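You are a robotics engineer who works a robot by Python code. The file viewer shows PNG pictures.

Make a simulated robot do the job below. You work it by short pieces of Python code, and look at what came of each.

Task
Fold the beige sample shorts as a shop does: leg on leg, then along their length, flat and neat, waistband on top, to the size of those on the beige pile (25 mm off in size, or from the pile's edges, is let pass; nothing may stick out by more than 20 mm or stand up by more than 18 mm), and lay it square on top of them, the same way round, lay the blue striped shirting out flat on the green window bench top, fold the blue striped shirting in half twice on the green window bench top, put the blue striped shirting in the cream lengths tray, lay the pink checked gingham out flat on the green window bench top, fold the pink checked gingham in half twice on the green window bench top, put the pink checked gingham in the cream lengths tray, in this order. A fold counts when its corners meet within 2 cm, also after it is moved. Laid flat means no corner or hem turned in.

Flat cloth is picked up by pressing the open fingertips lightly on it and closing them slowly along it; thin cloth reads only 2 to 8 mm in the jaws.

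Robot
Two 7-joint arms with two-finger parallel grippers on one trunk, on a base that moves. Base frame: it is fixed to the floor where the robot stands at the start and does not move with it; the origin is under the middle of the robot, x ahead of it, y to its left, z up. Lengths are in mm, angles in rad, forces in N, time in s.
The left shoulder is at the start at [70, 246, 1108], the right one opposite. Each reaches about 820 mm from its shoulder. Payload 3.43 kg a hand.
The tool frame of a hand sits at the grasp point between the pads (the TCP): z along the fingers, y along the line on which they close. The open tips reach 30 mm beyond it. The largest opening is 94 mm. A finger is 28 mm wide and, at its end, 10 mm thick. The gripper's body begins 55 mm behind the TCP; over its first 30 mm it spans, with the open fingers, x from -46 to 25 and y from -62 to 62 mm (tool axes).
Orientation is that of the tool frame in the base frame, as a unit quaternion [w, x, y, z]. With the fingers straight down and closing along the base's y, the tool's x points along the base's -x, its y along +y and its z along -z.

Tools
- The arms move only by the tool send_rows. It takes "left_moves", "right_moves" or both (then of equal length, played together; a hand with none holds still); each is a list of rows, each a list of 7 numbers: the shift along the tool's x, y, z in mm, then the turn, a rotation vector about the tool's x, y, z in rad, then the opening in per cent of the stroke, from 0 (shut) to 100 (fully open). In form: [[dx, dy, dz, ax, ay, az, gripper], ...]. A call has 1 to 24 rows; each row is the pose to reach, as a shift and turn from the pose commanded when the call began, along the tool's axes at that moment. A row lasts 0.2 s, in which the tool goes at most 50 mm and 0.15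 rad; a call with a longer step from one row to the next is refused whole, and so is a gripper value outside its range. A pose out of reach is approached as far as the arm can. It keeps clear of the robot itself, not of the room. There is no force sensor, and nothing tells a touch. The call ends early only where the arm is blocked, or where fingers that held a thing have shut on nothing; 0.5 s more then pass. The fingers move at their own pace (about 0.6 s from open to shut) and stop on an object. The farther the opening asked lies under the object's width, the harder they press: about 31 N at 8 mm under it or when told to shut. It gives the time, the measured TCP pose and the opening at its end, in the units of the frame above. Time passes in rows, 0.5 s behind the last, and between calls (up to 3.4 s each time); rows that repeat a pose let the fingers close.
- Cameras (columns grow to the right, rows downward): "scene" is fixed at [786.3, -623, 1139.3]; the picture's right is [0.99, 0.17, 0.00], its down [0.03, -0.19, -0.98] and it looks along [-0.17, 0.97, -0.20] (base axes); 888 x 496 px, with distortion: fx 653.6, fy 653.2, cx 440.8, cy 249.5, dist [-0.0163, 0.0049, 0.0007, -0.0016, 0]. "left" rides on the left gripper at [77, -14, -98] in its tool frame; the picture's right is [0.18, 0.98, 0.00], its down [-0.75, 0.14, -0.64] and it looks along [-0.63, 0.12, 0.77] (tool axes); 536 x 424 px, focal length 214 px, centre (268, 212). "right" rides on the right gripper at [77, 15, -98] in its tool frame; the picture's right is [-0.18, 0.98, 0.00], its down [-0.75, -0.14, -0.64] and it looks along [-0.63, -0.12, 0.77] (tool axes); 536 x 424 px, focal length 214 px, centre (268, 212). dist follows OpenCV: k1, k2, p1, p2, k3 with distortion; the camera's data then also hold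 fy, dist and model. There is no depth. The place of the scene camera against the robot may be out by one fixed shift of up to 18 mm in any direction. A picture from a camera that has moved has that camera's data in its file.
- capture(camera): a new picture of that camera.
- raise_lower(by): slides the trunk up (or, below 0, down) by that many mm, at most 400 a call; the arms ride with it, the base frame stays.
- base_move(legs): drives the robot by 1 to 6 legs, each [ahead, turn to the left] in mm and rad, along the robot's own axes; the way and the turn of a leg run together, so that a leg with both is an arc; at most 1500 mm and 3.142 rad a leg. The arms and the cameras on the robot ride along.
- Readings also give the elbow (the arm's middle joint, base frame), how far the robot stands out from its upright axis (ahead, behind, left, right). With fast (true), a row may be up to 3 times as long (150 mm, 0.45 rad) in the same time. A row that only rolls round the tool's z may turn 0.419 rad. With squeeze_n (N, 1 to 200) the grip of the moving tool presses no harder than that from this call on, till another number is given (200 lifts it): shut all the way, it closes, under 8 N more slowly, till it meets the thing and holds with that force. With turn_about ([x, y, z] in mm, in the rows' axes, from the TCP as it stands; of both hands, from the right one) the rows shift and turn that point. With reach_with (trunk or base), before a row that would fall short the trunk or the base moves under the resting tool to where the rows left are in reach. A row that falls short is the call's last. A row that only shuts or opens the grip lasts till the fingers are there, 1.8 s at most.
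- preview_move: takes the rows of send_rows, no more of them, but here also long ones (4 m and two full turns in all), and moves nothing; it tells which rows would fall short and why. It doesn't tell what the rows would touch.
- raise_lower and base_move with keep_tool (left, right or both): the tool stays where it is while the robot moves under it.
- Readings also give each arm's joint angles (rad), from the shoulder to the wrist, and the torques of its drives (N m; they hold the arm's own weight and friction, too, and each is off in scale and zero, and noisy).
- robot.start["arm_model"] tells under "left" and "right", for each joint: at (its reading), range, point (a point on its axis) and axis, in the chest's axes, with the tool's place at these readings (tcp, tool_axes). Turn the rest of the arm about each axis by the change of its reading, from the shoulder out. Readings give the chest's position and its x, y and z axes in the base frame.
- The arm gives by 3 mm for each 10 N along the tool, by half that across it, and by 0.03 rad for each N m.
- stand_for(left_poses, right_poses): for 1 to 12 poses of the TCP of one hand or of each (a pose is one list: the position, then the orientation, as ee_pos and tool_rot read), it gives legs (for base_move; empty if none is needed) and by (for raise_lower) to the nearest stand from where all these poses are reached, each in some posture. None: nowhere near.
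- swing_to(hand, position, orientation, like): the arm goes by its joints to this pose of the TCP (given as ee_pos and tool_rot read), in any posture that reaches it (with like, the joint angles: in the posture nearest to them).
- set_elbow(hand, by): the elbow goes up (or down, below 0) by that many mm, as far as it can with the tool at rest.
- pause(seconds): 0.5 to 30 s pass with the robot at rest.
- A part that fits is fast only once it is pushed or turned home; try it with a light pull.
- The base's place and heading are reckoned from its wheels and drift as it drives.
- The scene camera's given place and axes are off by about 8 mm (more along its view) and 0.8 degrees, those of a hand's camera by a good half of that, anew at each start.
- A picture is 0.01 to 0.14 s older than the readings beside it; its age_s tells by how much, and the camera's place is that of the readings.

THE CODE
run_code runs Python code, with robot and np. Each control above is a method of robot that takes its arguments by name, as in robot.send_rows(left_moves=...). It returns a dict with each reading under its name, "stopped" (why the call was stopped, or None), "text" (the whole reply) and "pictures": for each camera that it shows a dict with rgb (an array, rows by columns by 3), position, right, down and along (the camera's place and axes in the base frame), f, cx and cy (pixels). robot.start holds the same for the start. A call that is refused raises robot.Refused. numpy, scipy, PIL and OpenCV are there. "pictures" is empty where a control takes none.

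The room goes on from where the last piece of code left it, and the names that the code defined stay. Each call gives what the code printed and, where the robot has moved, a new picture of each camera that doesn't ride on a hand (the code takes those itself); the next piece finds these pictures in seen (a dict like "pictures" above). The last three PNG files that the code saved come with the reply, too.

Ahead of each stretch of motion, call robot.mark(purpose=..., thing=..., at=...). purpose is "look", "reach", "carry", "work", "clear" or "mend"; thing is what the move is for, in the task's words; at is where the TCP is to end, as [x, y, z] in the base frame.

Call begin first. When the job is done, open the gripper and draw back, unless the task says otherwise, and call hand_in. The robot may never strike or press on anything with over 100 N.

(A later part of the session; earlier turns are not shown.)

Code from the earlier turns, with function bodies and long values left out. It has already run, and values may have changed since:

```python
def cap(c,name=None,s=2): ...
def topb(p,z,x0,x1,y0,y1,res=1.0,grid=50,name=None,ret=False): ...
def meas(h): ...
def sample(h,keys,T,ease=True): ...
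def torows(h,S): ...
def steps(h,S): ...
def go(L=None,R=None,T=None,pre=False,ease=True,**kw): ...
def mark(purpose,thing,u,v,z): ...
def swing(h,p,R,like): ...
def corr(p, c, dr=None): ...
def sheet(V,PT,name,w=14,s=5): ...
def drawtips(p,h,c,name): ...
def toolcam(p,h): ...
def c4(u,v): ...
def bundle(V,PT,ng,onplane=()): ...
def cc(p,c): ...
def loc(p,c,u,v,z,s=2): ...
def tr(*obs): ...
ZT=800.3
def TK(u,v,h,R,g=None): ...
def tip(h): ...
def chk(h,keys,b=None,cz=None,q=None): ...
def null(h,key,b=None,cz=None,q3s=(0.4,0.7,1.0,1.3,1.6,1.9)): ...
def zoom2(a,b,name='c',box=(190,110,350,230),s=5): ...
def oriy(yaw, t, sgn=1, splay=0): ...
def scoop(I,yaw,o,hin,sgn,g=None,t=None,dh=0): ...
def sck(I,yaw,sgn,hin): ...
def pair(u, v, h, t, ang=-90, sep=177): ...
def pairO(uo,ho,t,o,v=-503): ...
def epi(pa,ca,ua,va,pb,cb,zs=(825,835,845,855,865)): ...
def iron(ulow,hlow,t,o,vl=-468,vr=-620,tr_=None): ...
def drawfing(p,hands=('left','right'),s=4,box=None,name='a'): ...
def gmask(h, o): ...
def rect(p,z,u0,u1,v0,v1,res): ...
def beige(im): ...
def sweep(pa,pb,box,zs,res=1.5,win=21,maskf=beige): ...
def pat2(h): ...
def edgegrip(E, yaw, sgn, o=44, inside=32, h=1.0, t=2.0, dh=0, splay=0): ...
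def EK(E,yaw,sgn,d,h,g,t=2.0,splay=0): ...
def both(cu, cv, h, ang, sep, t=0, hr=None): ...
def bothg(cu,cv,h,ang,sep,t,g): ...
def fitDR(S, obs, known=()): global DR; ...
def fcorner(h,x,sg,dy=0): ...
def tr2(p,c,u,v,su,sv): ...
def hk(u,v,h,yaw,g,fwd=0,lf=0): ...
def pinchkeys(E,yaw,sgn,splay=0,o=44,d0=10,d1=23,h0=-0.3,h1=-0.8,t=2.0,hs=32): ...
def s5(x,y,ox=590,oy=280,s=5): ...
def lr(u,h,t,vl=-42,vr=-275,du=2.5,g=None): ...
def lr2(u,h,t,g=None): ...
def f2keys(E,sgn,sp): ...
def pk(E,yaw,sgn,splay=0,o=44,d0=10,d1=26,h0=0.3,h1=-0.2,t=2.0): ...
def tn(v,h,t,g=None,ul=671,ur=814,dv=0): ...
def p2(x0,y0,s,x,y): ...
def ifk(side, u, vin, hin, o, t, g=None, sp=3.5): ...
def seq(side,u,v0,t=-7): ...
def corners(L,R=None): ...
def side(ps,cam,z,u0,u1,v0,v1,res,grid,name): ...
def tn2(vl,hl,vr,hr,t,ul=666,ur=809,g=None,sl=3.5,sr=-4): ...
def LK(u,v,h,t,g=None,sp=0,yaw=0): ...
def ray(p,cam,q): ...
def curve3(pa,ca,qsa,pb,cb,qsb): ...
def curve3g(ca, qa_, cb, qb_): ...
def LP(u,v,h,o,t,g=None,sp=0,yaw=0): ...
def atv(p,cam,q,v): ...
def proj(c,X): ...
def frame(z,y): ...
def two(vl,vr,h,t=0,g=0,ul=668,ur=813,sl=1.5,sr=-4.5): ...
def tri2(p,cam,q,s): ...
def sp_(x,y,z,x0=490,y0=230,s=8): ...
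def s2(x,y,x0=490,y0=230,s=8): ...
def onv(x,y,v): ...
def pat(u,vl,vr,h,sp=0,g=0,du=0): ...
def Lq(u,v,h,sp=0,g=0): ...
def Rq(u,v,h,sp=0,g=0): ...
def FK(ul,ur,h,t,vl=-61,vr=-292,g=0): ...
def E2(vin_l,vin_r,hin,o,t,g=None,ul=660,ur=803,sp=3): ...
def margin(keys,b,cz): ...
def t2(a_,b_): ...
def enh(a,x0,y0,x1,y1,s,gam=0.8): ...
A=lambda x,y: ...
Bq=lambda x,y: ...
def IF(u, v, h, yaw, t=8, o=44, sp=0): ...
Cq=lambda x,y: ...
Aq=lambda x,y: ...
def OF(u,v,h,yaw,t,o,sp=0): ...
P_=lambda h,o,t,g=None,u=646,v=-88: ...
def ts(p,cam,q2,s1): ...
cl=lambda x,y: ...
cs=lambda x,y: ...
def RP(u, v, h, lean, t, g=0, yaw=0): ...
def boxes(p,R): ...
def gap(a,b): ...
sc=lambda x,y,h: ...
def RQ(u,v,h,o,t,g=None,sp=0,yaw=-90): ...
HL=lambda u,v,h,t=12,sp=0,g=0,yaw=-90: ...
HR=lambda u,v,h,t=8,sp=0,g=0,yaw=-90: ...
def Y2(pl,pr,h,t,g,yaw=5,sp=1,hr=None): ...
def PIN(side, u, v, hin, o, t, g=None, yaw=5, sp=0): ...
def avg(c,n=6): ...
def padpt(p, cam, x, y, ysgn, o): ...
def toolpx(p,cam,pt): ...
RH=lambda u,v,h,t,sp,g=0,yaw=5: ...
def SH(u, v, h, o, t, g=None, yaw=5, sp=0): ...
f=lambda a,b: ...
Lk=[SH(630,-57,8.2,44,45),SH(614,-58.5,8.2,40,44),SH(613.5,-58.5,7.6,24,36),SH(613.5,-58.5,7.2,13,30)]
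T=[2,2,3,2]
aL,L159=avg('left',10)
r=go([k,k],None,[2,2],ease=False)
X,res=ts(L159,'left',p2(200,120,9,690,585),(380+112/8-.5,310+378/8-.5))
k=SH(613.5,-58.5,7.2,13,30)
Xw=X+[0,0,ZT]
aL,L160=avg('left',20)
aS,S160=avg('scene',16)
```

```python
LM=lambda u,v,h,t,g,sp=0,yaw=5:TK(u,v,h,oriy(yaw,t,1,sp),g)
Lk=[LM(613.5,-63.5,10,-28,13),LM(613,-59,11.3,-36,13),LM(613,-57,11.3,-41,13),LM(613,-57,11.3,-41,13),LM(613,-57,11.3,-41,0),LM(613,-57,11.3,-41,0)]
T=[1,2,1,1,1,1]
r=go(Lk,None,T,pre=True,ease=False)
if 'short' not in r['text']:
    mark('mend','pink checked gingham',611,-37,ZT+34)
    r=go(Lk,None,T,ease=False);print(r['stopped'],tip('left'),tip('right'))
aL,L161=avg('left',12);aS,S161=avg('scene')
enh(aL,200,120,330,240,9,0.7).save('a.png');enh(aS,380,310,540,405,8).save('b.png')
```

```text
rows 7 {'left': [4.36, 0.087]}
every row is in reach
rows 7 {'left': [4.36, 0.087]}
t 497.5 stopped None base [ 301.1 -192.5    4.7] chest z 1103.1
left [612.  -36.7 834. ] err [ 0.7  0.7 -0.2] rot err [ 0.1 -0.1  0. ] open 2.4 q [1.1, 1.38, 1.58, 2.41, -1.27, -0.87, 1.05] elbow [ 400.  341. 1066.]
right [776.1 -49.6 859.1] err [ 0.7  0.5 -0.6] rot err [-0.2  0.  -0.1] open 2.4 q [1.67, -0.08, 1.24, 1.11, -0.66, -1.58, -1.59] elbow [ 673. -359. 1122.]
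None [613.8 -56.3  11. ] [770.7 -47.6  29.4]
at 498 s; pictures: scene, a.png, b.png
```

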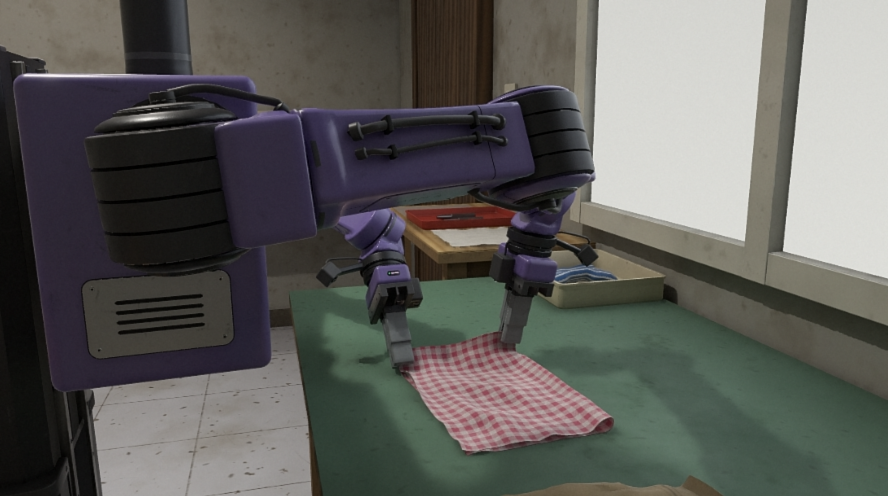

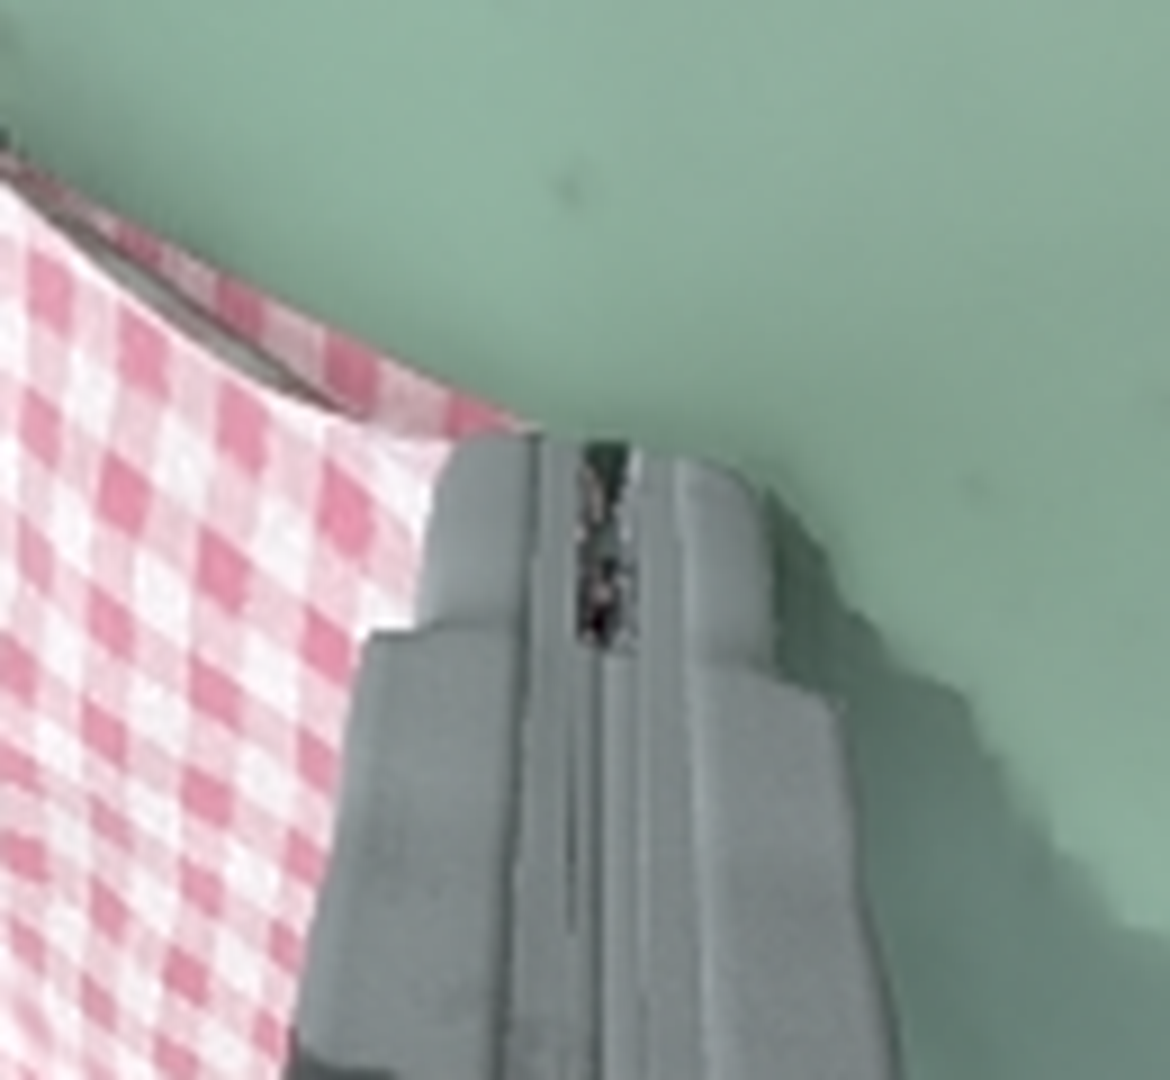

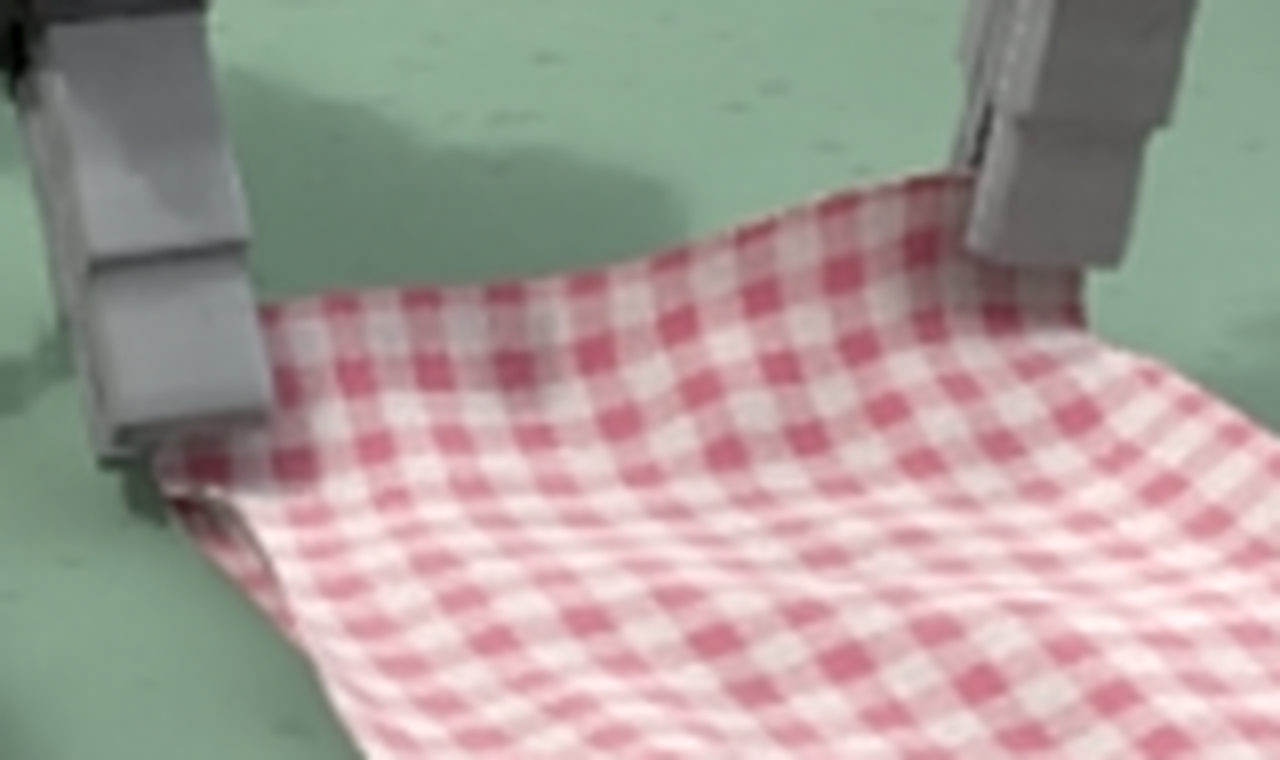

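```python
Lk=[LM(617,-77,38,-24,0),LM(622,-115,78,-7,0,1),LM(628,-162,112,8,0,1,4.5)]
Rk=[RH(773,-66,47,5,7),RH(777.5,-105,81,6,3.5),RH(783.5,-152,112,8,1,yaw=4.5)]
T=[3,3,3]
print([gap(a,b) for a,b in zip(Lk,Rk)],steps('left',sample('left',Lk,T)))
r=go(Lk,Rk,T,pre=True)
if 'short' not in r['text'] and steps('left',sample('left',Lk,T))[1]<0.15:
    mark('work','pink checked gingham',628,-166,ZT+142)
    r=go(Lk,Rk,T);print(r['stopped'],tip('left'),tip('right'))
L162=cap('left','a');R162=cap('right','b');aS,S162=avg('scene');enh(aS,370,260,640,470,5).save('c.png')
```

```text
[73, 67, 63] (np.float64(24.621272209092155), 0.1077309594536901)
rows 9 {'left': [24.621, 0.108], 'right': [21.934, 0.022]}
every row is in reach
rows 9 {'left': [24.621, 0.108], 'right': [21.934, 0.022]}
t 500.1 stopped None base [ 301.1 -192.6    4.7] chest z 1104.0
left [ 628.5 -166.   941.8] err [ 0.7  0.2 -0.2] rot err [-0.2  0.1  0. ] open 2.4 q [1.79, 0.31, 1.48, 2.06, -0.76, -1.95, 2.35] elbow [ 623.  142. 1162.]
right [ 785.3 -155.8  941.7] err [ 1.   0.3 -0.3] rot err [-0.1  0.2 -0.2] open 2.4 q [1.88, 0.37, 1.28, 1.63, -0.78, -1.51, -1.52] elbow [ 667. -490. 1181.]
None [ 628.7 -161.9  111.8] [ 784.4 -151.8  111.7]
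at 500 s; pictures: scene, a.png, b.png, c.png
```

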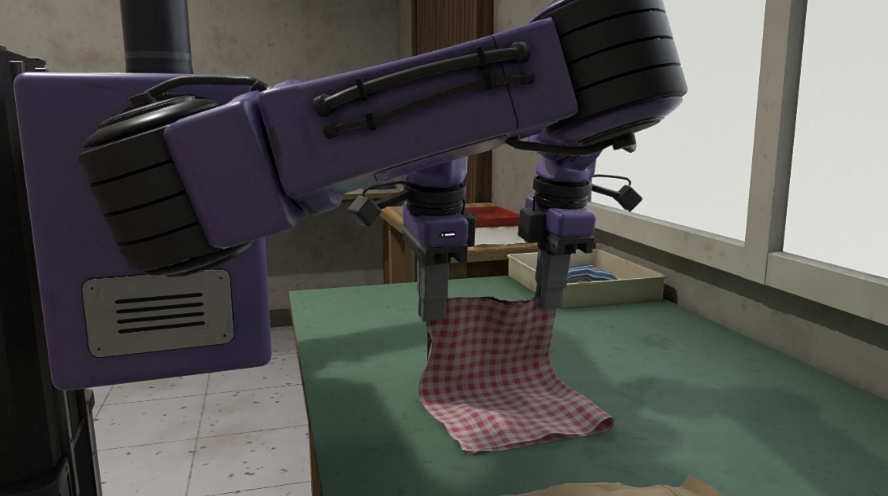

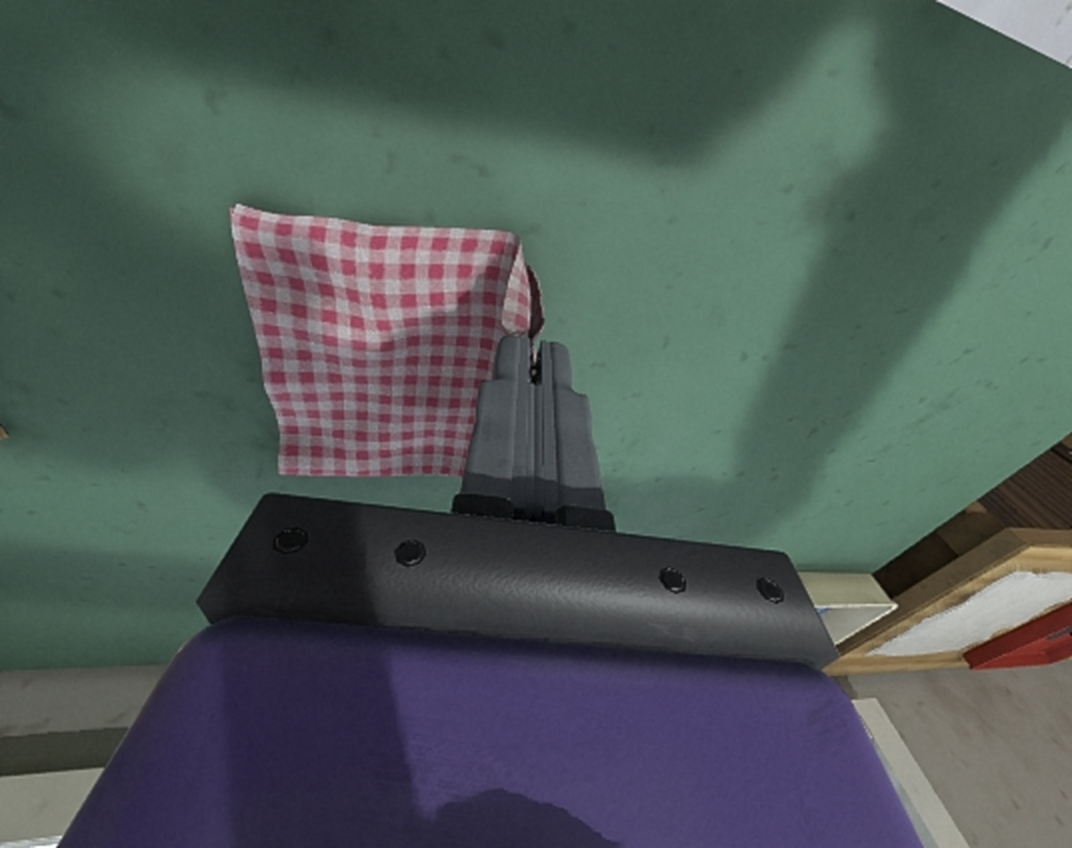

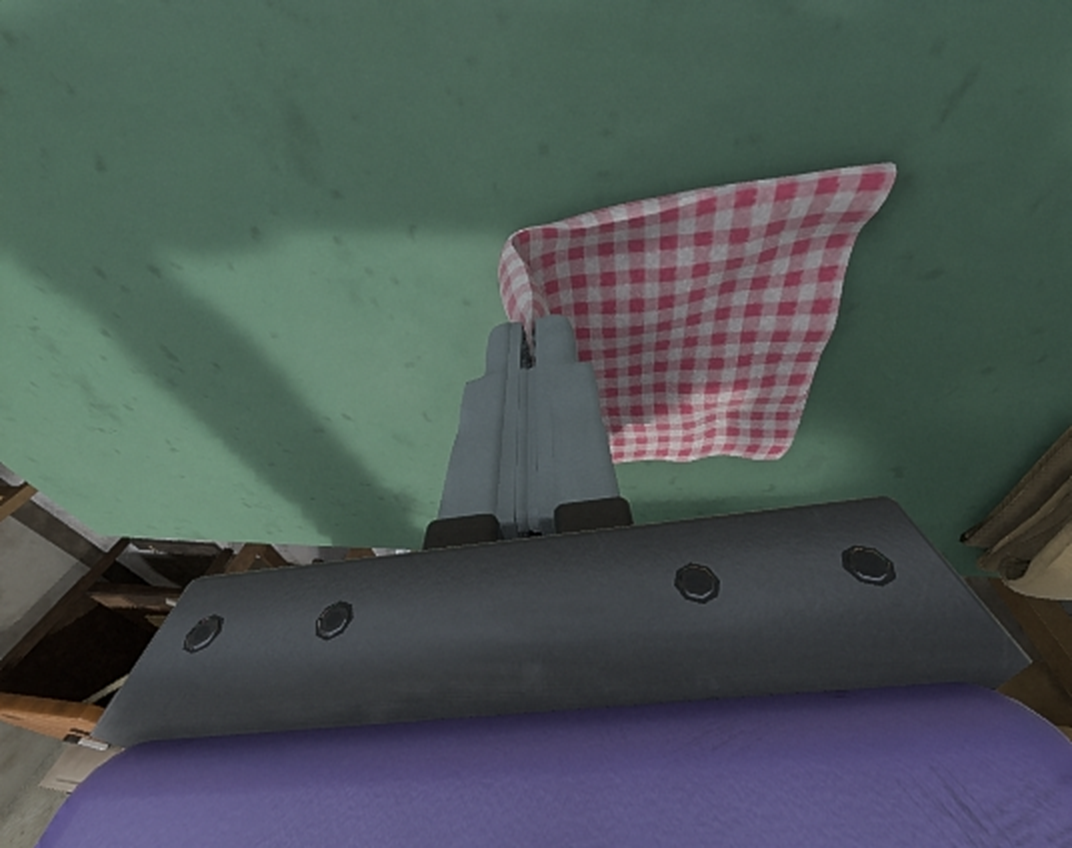

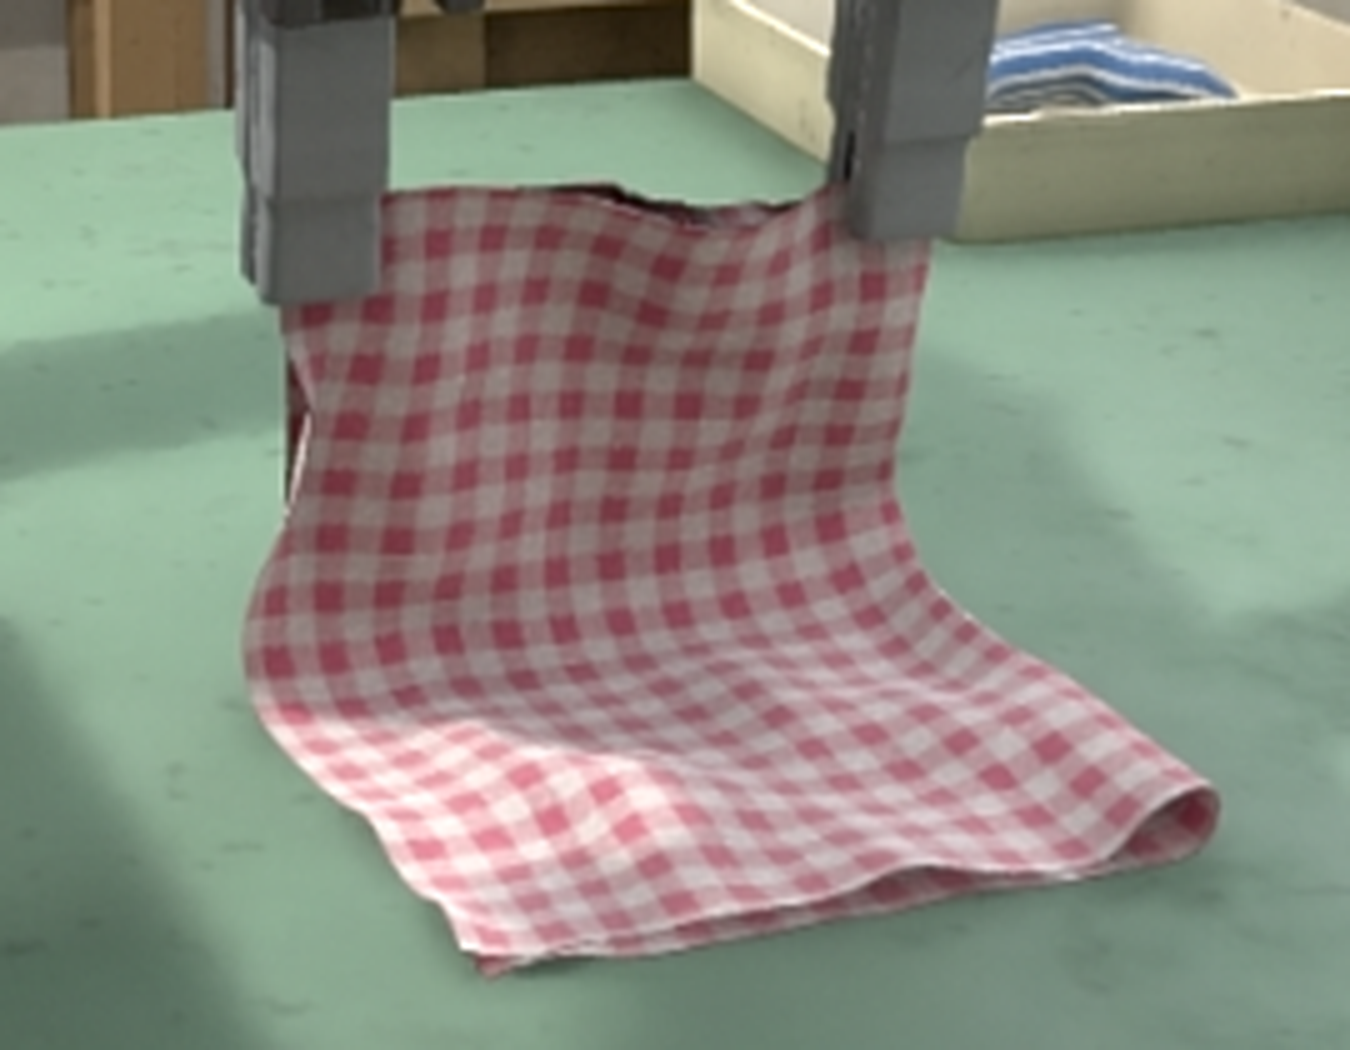

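```python
aL,L162=avg('left',8);aR,R162=avg('right',8)
enh(aL,105,90,185,150,12).save('a.png');enh(aR,400,70,460,130,12).save('b.png')
print('L cam near corner',loc(L162,'left',234,205,ZT+1),loc(L162,'left',231,209,ZT+4),'loop',loc(L162,'left',278,474,ZT+8))
print('R cam loop',loc(R162,'right',896,166,ZT+12),'near',loc(R162,'right',785,459,ZT+2))
print(t2((L162,'left',278,473),(R162,'right',896,166)),t2((L162,'left',233,206),(R162,'right',785,459)))
print(ts(R162,'right',(896,166),(370+1218/5-.5,260+805/5-.5)),ts(L162,'left',(236,204),(370+482/5-.5,260+977/5-.5)))
topb(cc(L162,'left'),ZT+3,590,850,-330,-130,0.3,20,'c')
```

```text
L cam near corner [ 632.5 -293.8  801.3] [ 633.5 -294.2  804.3] loop [ 816.1 -291.9  808.3]
R cam loop [ 805.7 -285.8  812.3] near [ 625.4 -293.7  802.3]
(array([ 806.2, -286.9,   14.3]), [2.1, 2.1]) (array([ 630.7, -291.4,    7.2]), [0.4, 0.4])
(array([ 807.7, -286.6,   12.5]), [2.1, 2.1]) (array([ 633.2, -293.8,   -1.2]), [0.5, 0.5])
at 500 s; pictures: a.png, b.png, c.png
```

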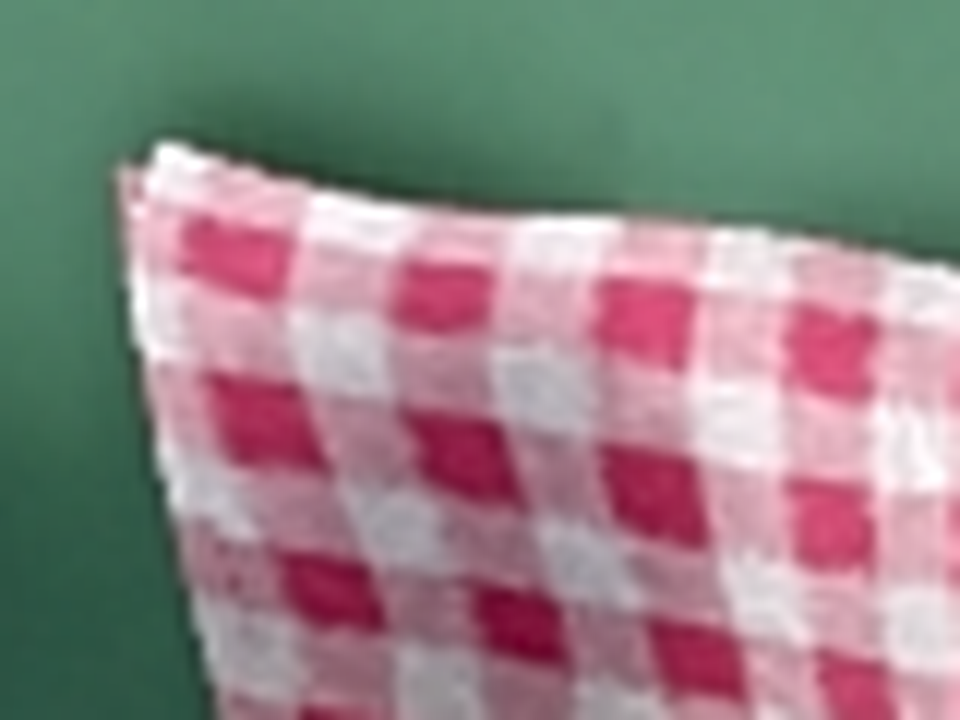

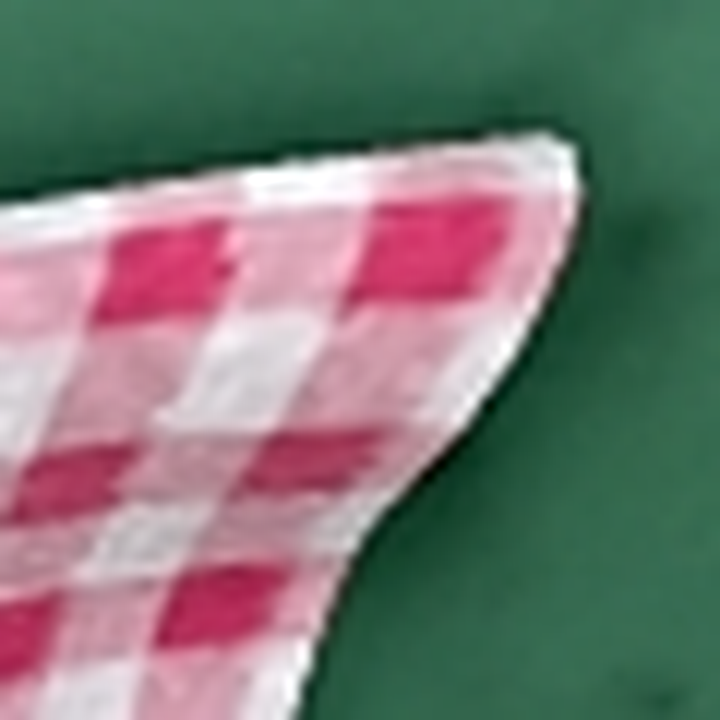

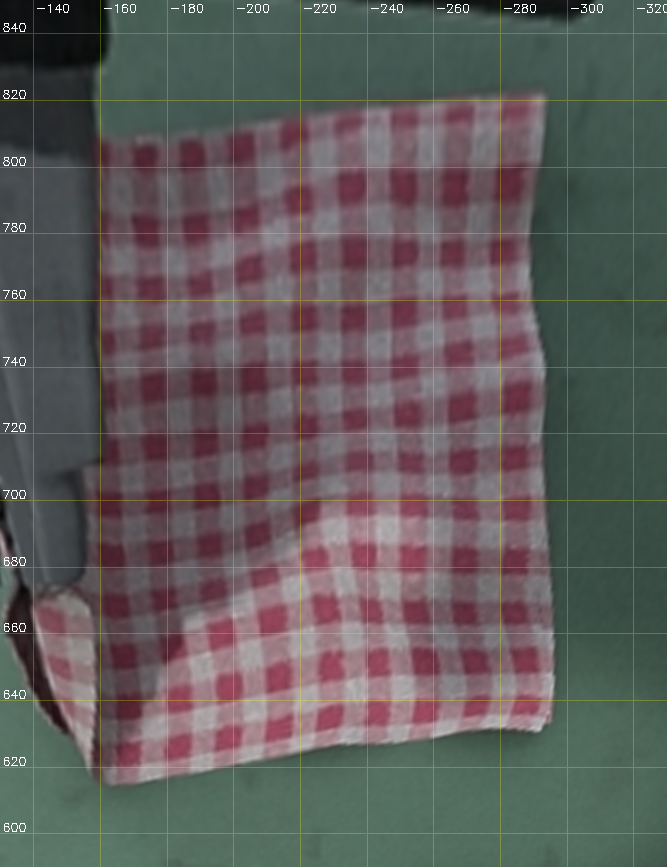

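```python
Lk=[LM(634.5,-218,91,19,0,1,4),LM(638.5,-251,55,28,0,1,3.5)]
Rk=[RH(792,-209,91,19,1,yaw=4),RH(796.5,-243,57,28,1,yaw=3.5)]
T=[3,3]
print([gap(a,b) for a,b in zip(Lk,Rk)],steps('left',sample('left',Lk,T)))
r=go(Lk,Rk,T,pre=True)
if 'short' not in r['text']:
    mark('work','pink checked gingham',640,-265,ZT+82)
    r=go(Lk,Rk,T);print(r['stopped'],tip('left'),tip('right'))
aL,L163=avg('left',8);aR,R163=avg('right',8);aS,S163=avg('scene')
enh(aL,190,70,450,270,5).save('a.png');enh(aR,80,60,340,260,5).save('b.png');enh(aS,390,320,640,470,5).save('c.png')
```

```text
[65, 65] (np.float64(24.831967184424034), 0.07117560582906986)
rows 6 {'left': [24.832, 0.071], 'right': [25.283, 0.071]}
every row is in reach
rows 6 {'left': [24.832, 0.071], 'right': [25.283, 0.071]}
t 501.8 stopped None base [ 301.1 -192.6    4.7] chest z 1104.0
left [ 639.8 -265.5  881.4] err [ 0.9 -0.4 -0.4] rot err [0.  0.1 0.1] open 2.4 q [1.79, -0.31, 1.26, 1.45, -0.54, -2.14, 2.39] elbow [ 622.  -37. 1152.]
right [ 797.9 -256.8  883.2] err [-0.   0.3 -0.6] rot err [-0.1 -0.2 -0.1] open 2.4 q [1.65, 0.86, 1.33, 1.84, -0.92, -1.17, -1.95] elbow [ 618. -616. 1114.]
None [ 639.4 -251.4   54.6] [ 796.6 -242.8   56.4]
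at 502 s; pictures: scene, a.png, b.png, c.png
```

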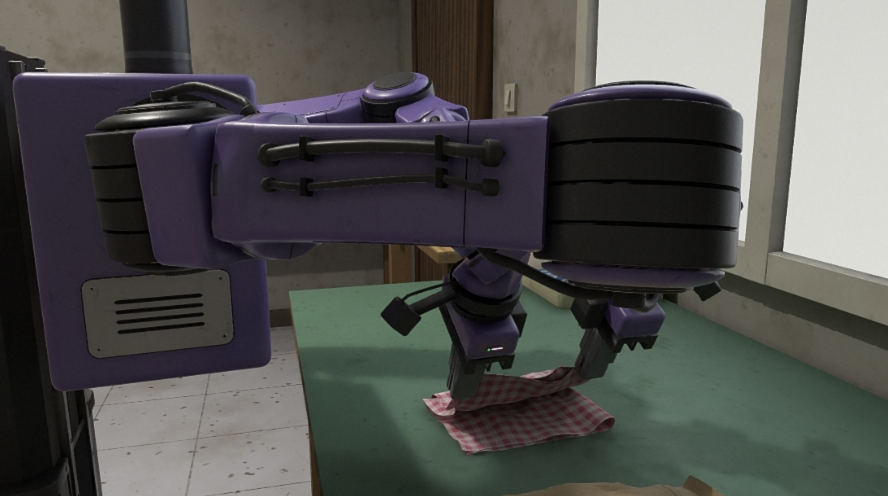

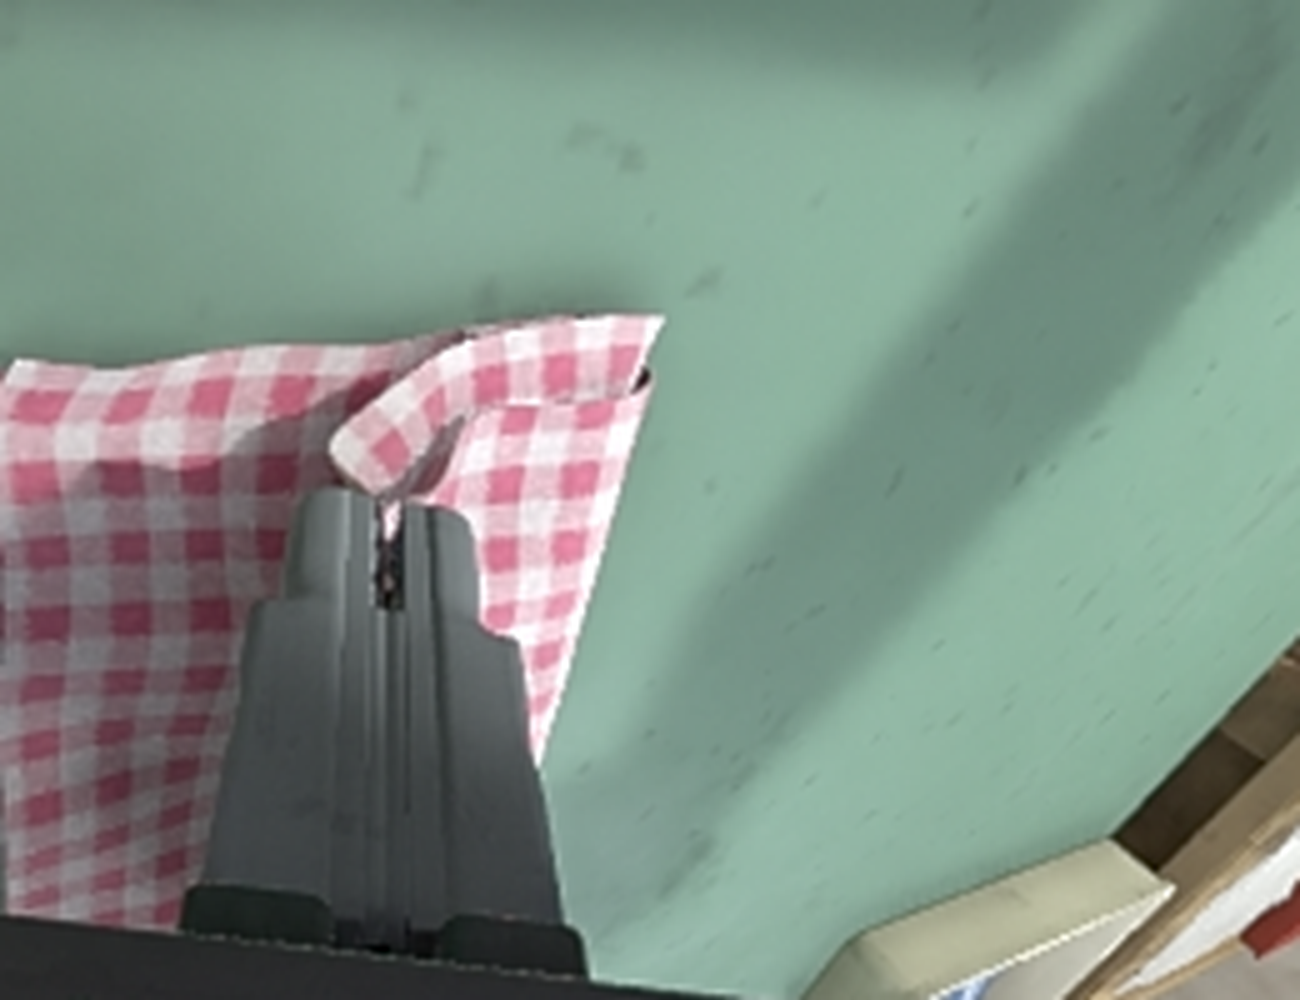

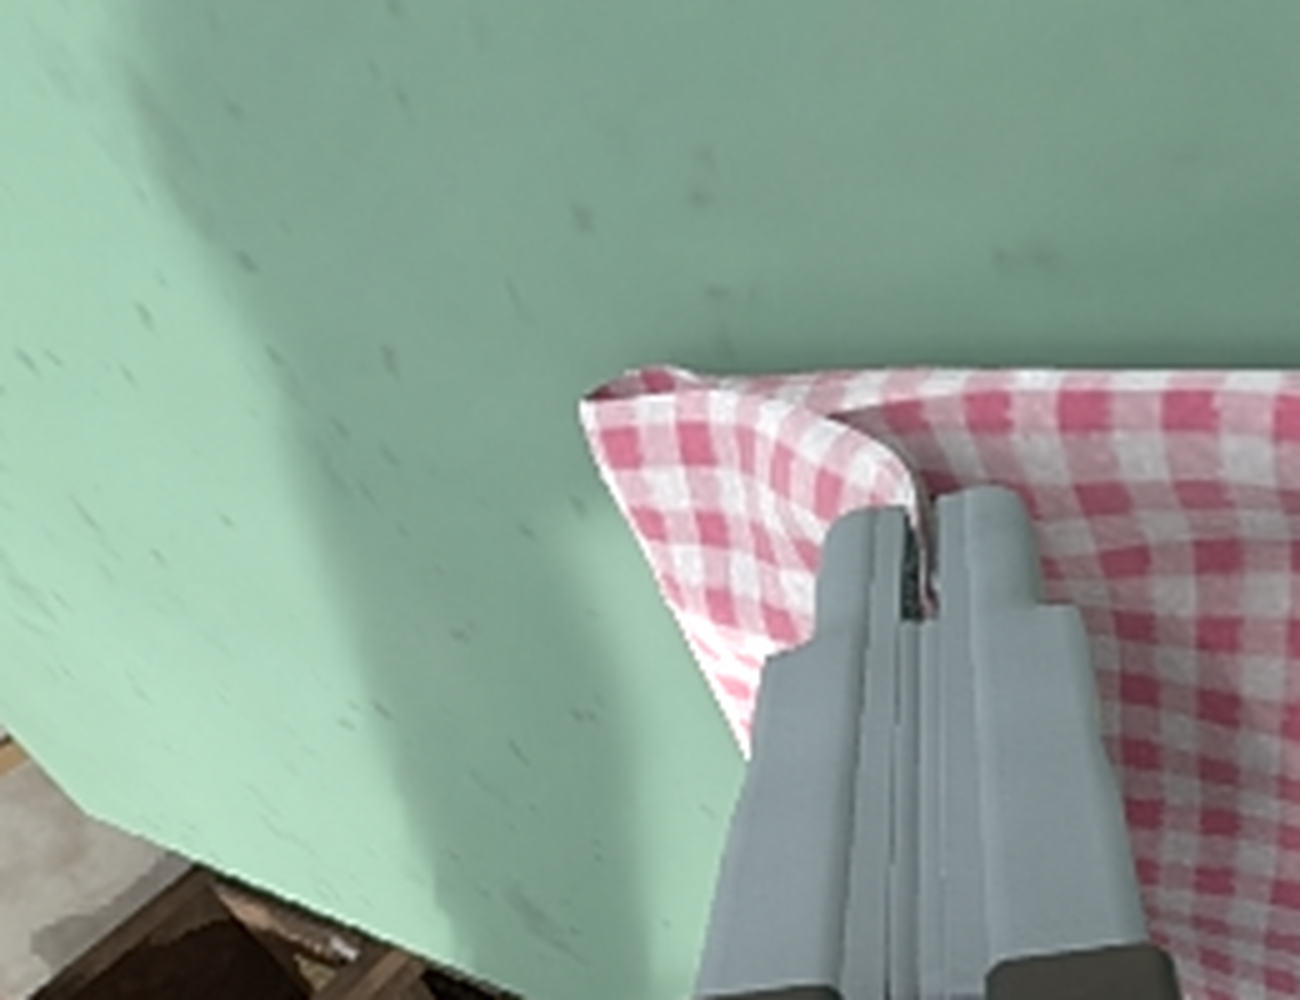

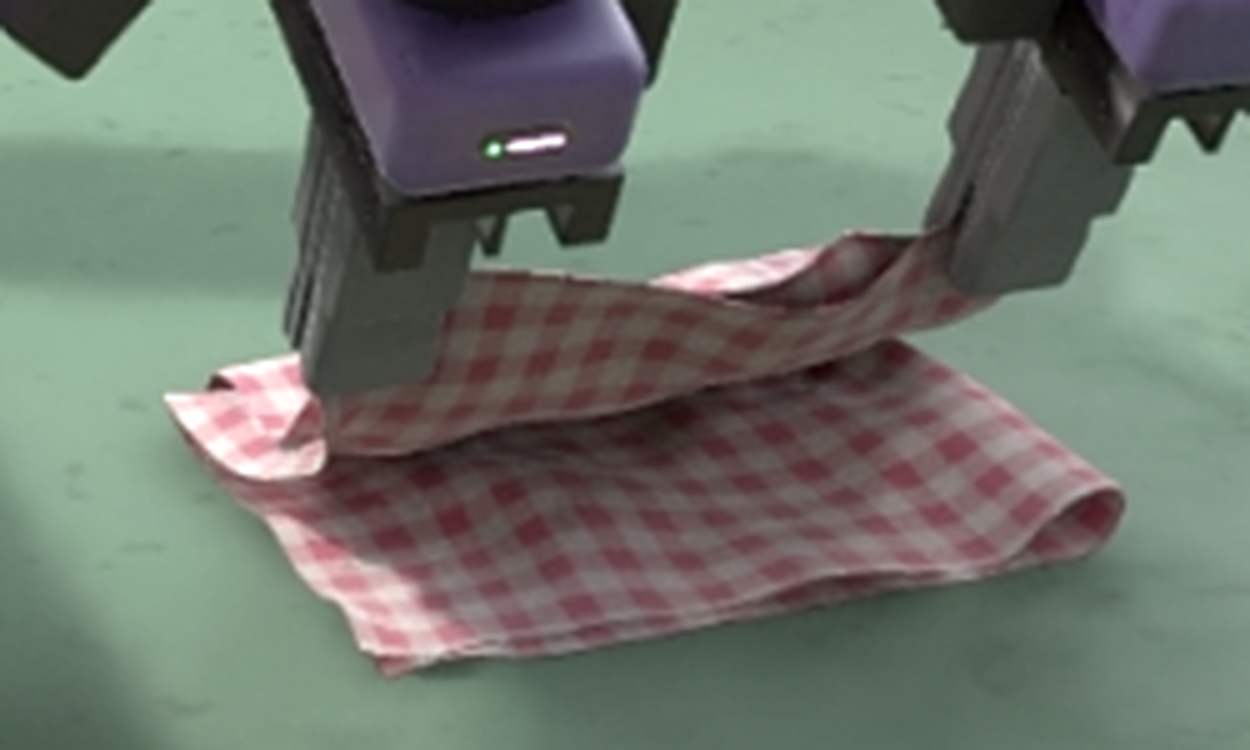

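```python
fl=lambda a,b:ts(L163,'left',p2(190,70,5,*a),(390+b[0]/5-.5,320+b[1]/5-.5))
print('inner apex',fl((662,317),(165,397)),'outer apex',fl((652,375),(210,382)),'tent',fl((330,450),(325,468)))
print('NR',ts(L163,'left',p2(190,70,5,3,378),(390+387/5-.5,320+677/5-.5)),loc(L163,'left',*p2(190,70,5,15,360),ZT+4))
for h in(10,18,26,34): print(h,loc(R163,'right',*p2(80,60,5,582,402),ZT+h),loc(R163,'right',*p2(80,60,5,660,367),ZT+h),loc(L163,'left',*p2(190,70,5,540,770),ZT+h))
cap('right','a');enh(aL,240,120,340,240,10).save('b.png');enh(aR,180,120,290,230,10).save('c.png')
```

```text
inner apex (array([ 614.2, -172.5,   12.3]), [0.2, 0.2]) outer apex (array([ 625.6, -170.4,   13.8]), [0.2, 0.2]) tent (array([ 634.6, -245.6,   24.6]), [0.1, 0.1])
NR (array([ 636.2, -290.3,   -3. ]), [0.4, 0.4]) [ 630.4 -290.3  804.3]
10 [ 791.  -136.7  810.3] [ 799.7 -159.9  810.3] [ 742.8 -147.7  810.3]
18 [ 795.4 -145.9  818.3] [ 803.7 -167.9  818.3] [ 733.1 -157.2  818.3]
26 [ 799.9 -155.2  826.3] [ 807.7 -175.8  826.3] [ 723.4 -166.7  826.3]
34 [ 804.4 -164.4  834.3] [ 811.7 -183.7  834.3] [ 713.7 -176.3  834.3]
at 502 s; pictures: a.png, b.png, c.png
```

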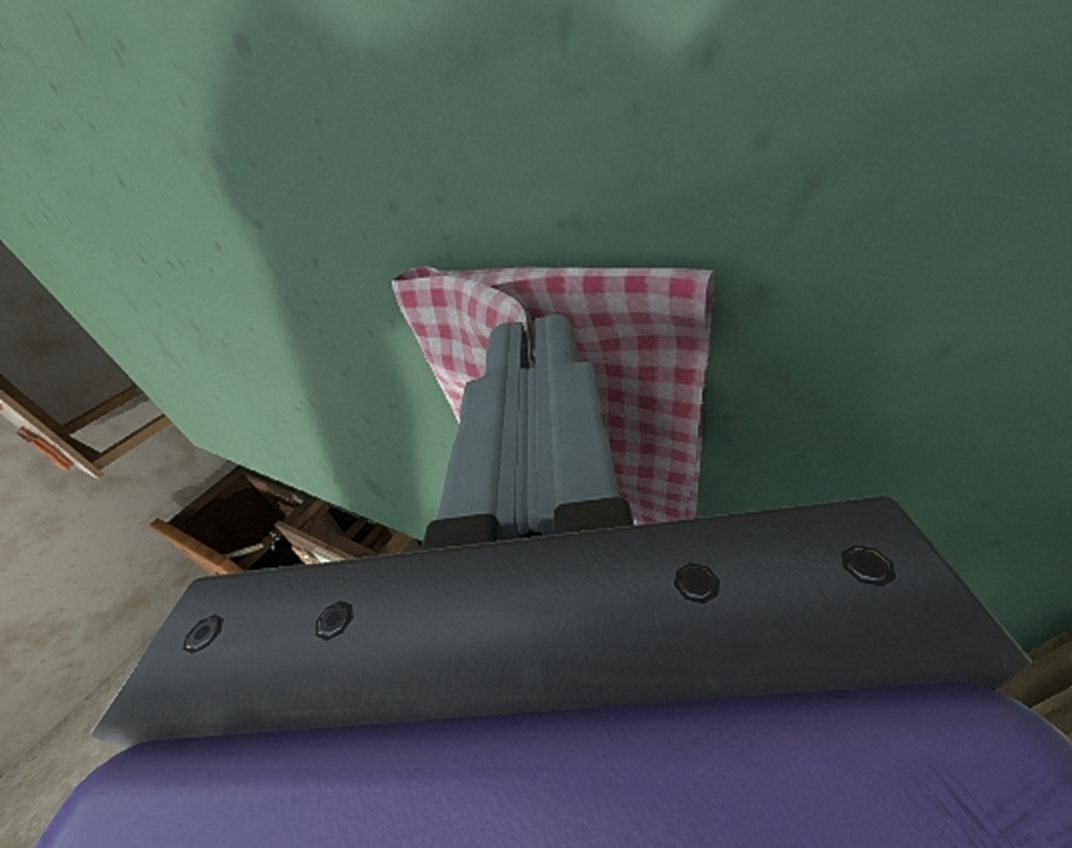

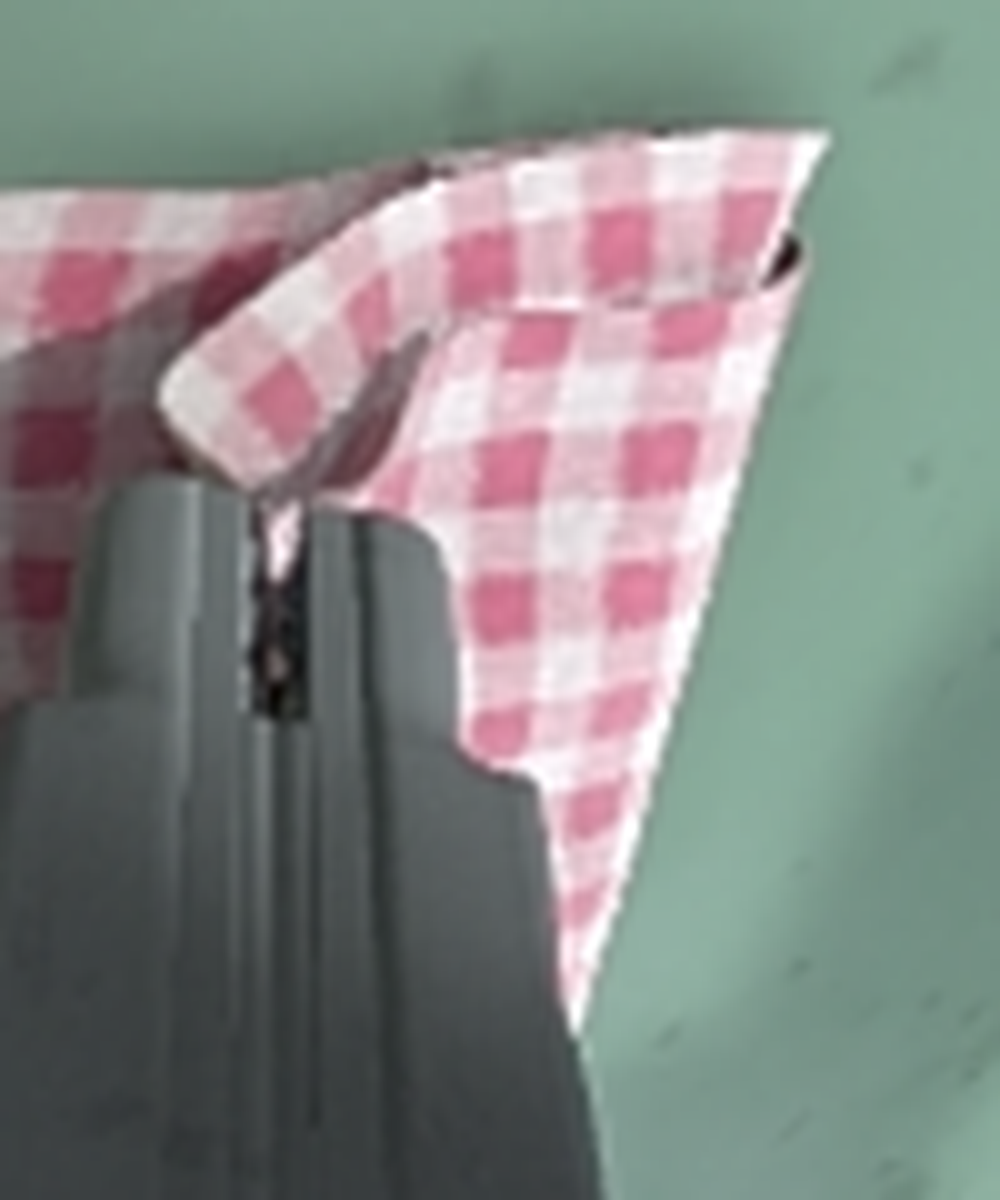

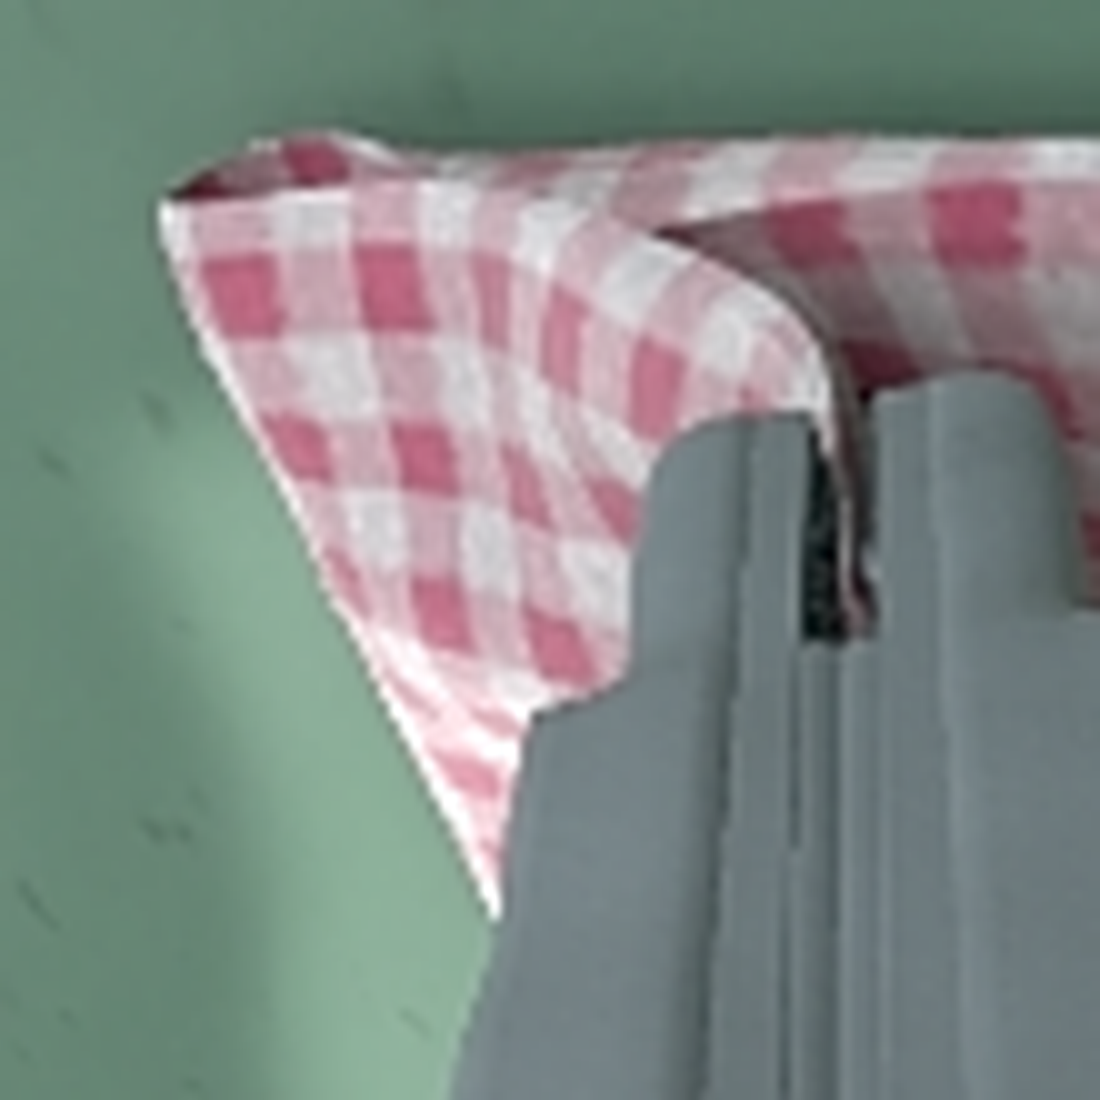

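```python
Lk=[LM(640,-261,34,28,0,1,3.5),LM(640.5,-266.5,14,28,0,1,3.5)]
Rk=[RH(797.5,-254,38,28,1,yaw=3.5),RH(798.5,-260,20,28,1,yaw=3.5)]
T=[2,3]
r=go(Lk,Rk,T,pre=True)
if 'short' not in r['text']:
    mark('work','pink checked gingham',641,-280,ZT+41)
    r=go(Lk,Rk,T);print(r['stopped'],tip('left'),tip('right'))
aL,L164=avg('left',8);aR,R164=avg('right',8);aS,S164=avg('scene')
enh(aL,170,90,430,270,5).save('a.png');enh(aR,110,80,370,260,5).save('b.png');enh(aS,410,350,640,470,6).save('c.png')
```

```text
rows 5 {'left': [12.075, 0.0], 'right': [11.341, 0.0]}
every row is in reach
rows 5 {'left': [12.075, 0.0], 'right': [11.341, 0.0]}
t 503.2 stopped None base [ 301.1 -192.5    4.7] chest z 1103.3
left [ 641.4 -280.6  840.8] err [ 0.5 -0.   0. ] rot err [0.  0.1 0.1] open 2.4 q [1.68, -0.38, 1.21, 1.34, -0.63, -2.1, 2.36] elbow [ 618.  -55. 1122.]
right [ 800.4 -274.1  846.8] err [ 0.6 -0.1  0. ] rot err [ 0.  -0.1 -0.2] open 2.4 q [1.57, 0.89, 1.32, 1.82, -0.98, -1.12, -2.03] elbow [ 613. -624. 1097.]
None [ 641.  -266.5   14. ] [ 799.2 -260.    20. ]
at 503 s; pictures: scene, a.png, b.png, c.png
```

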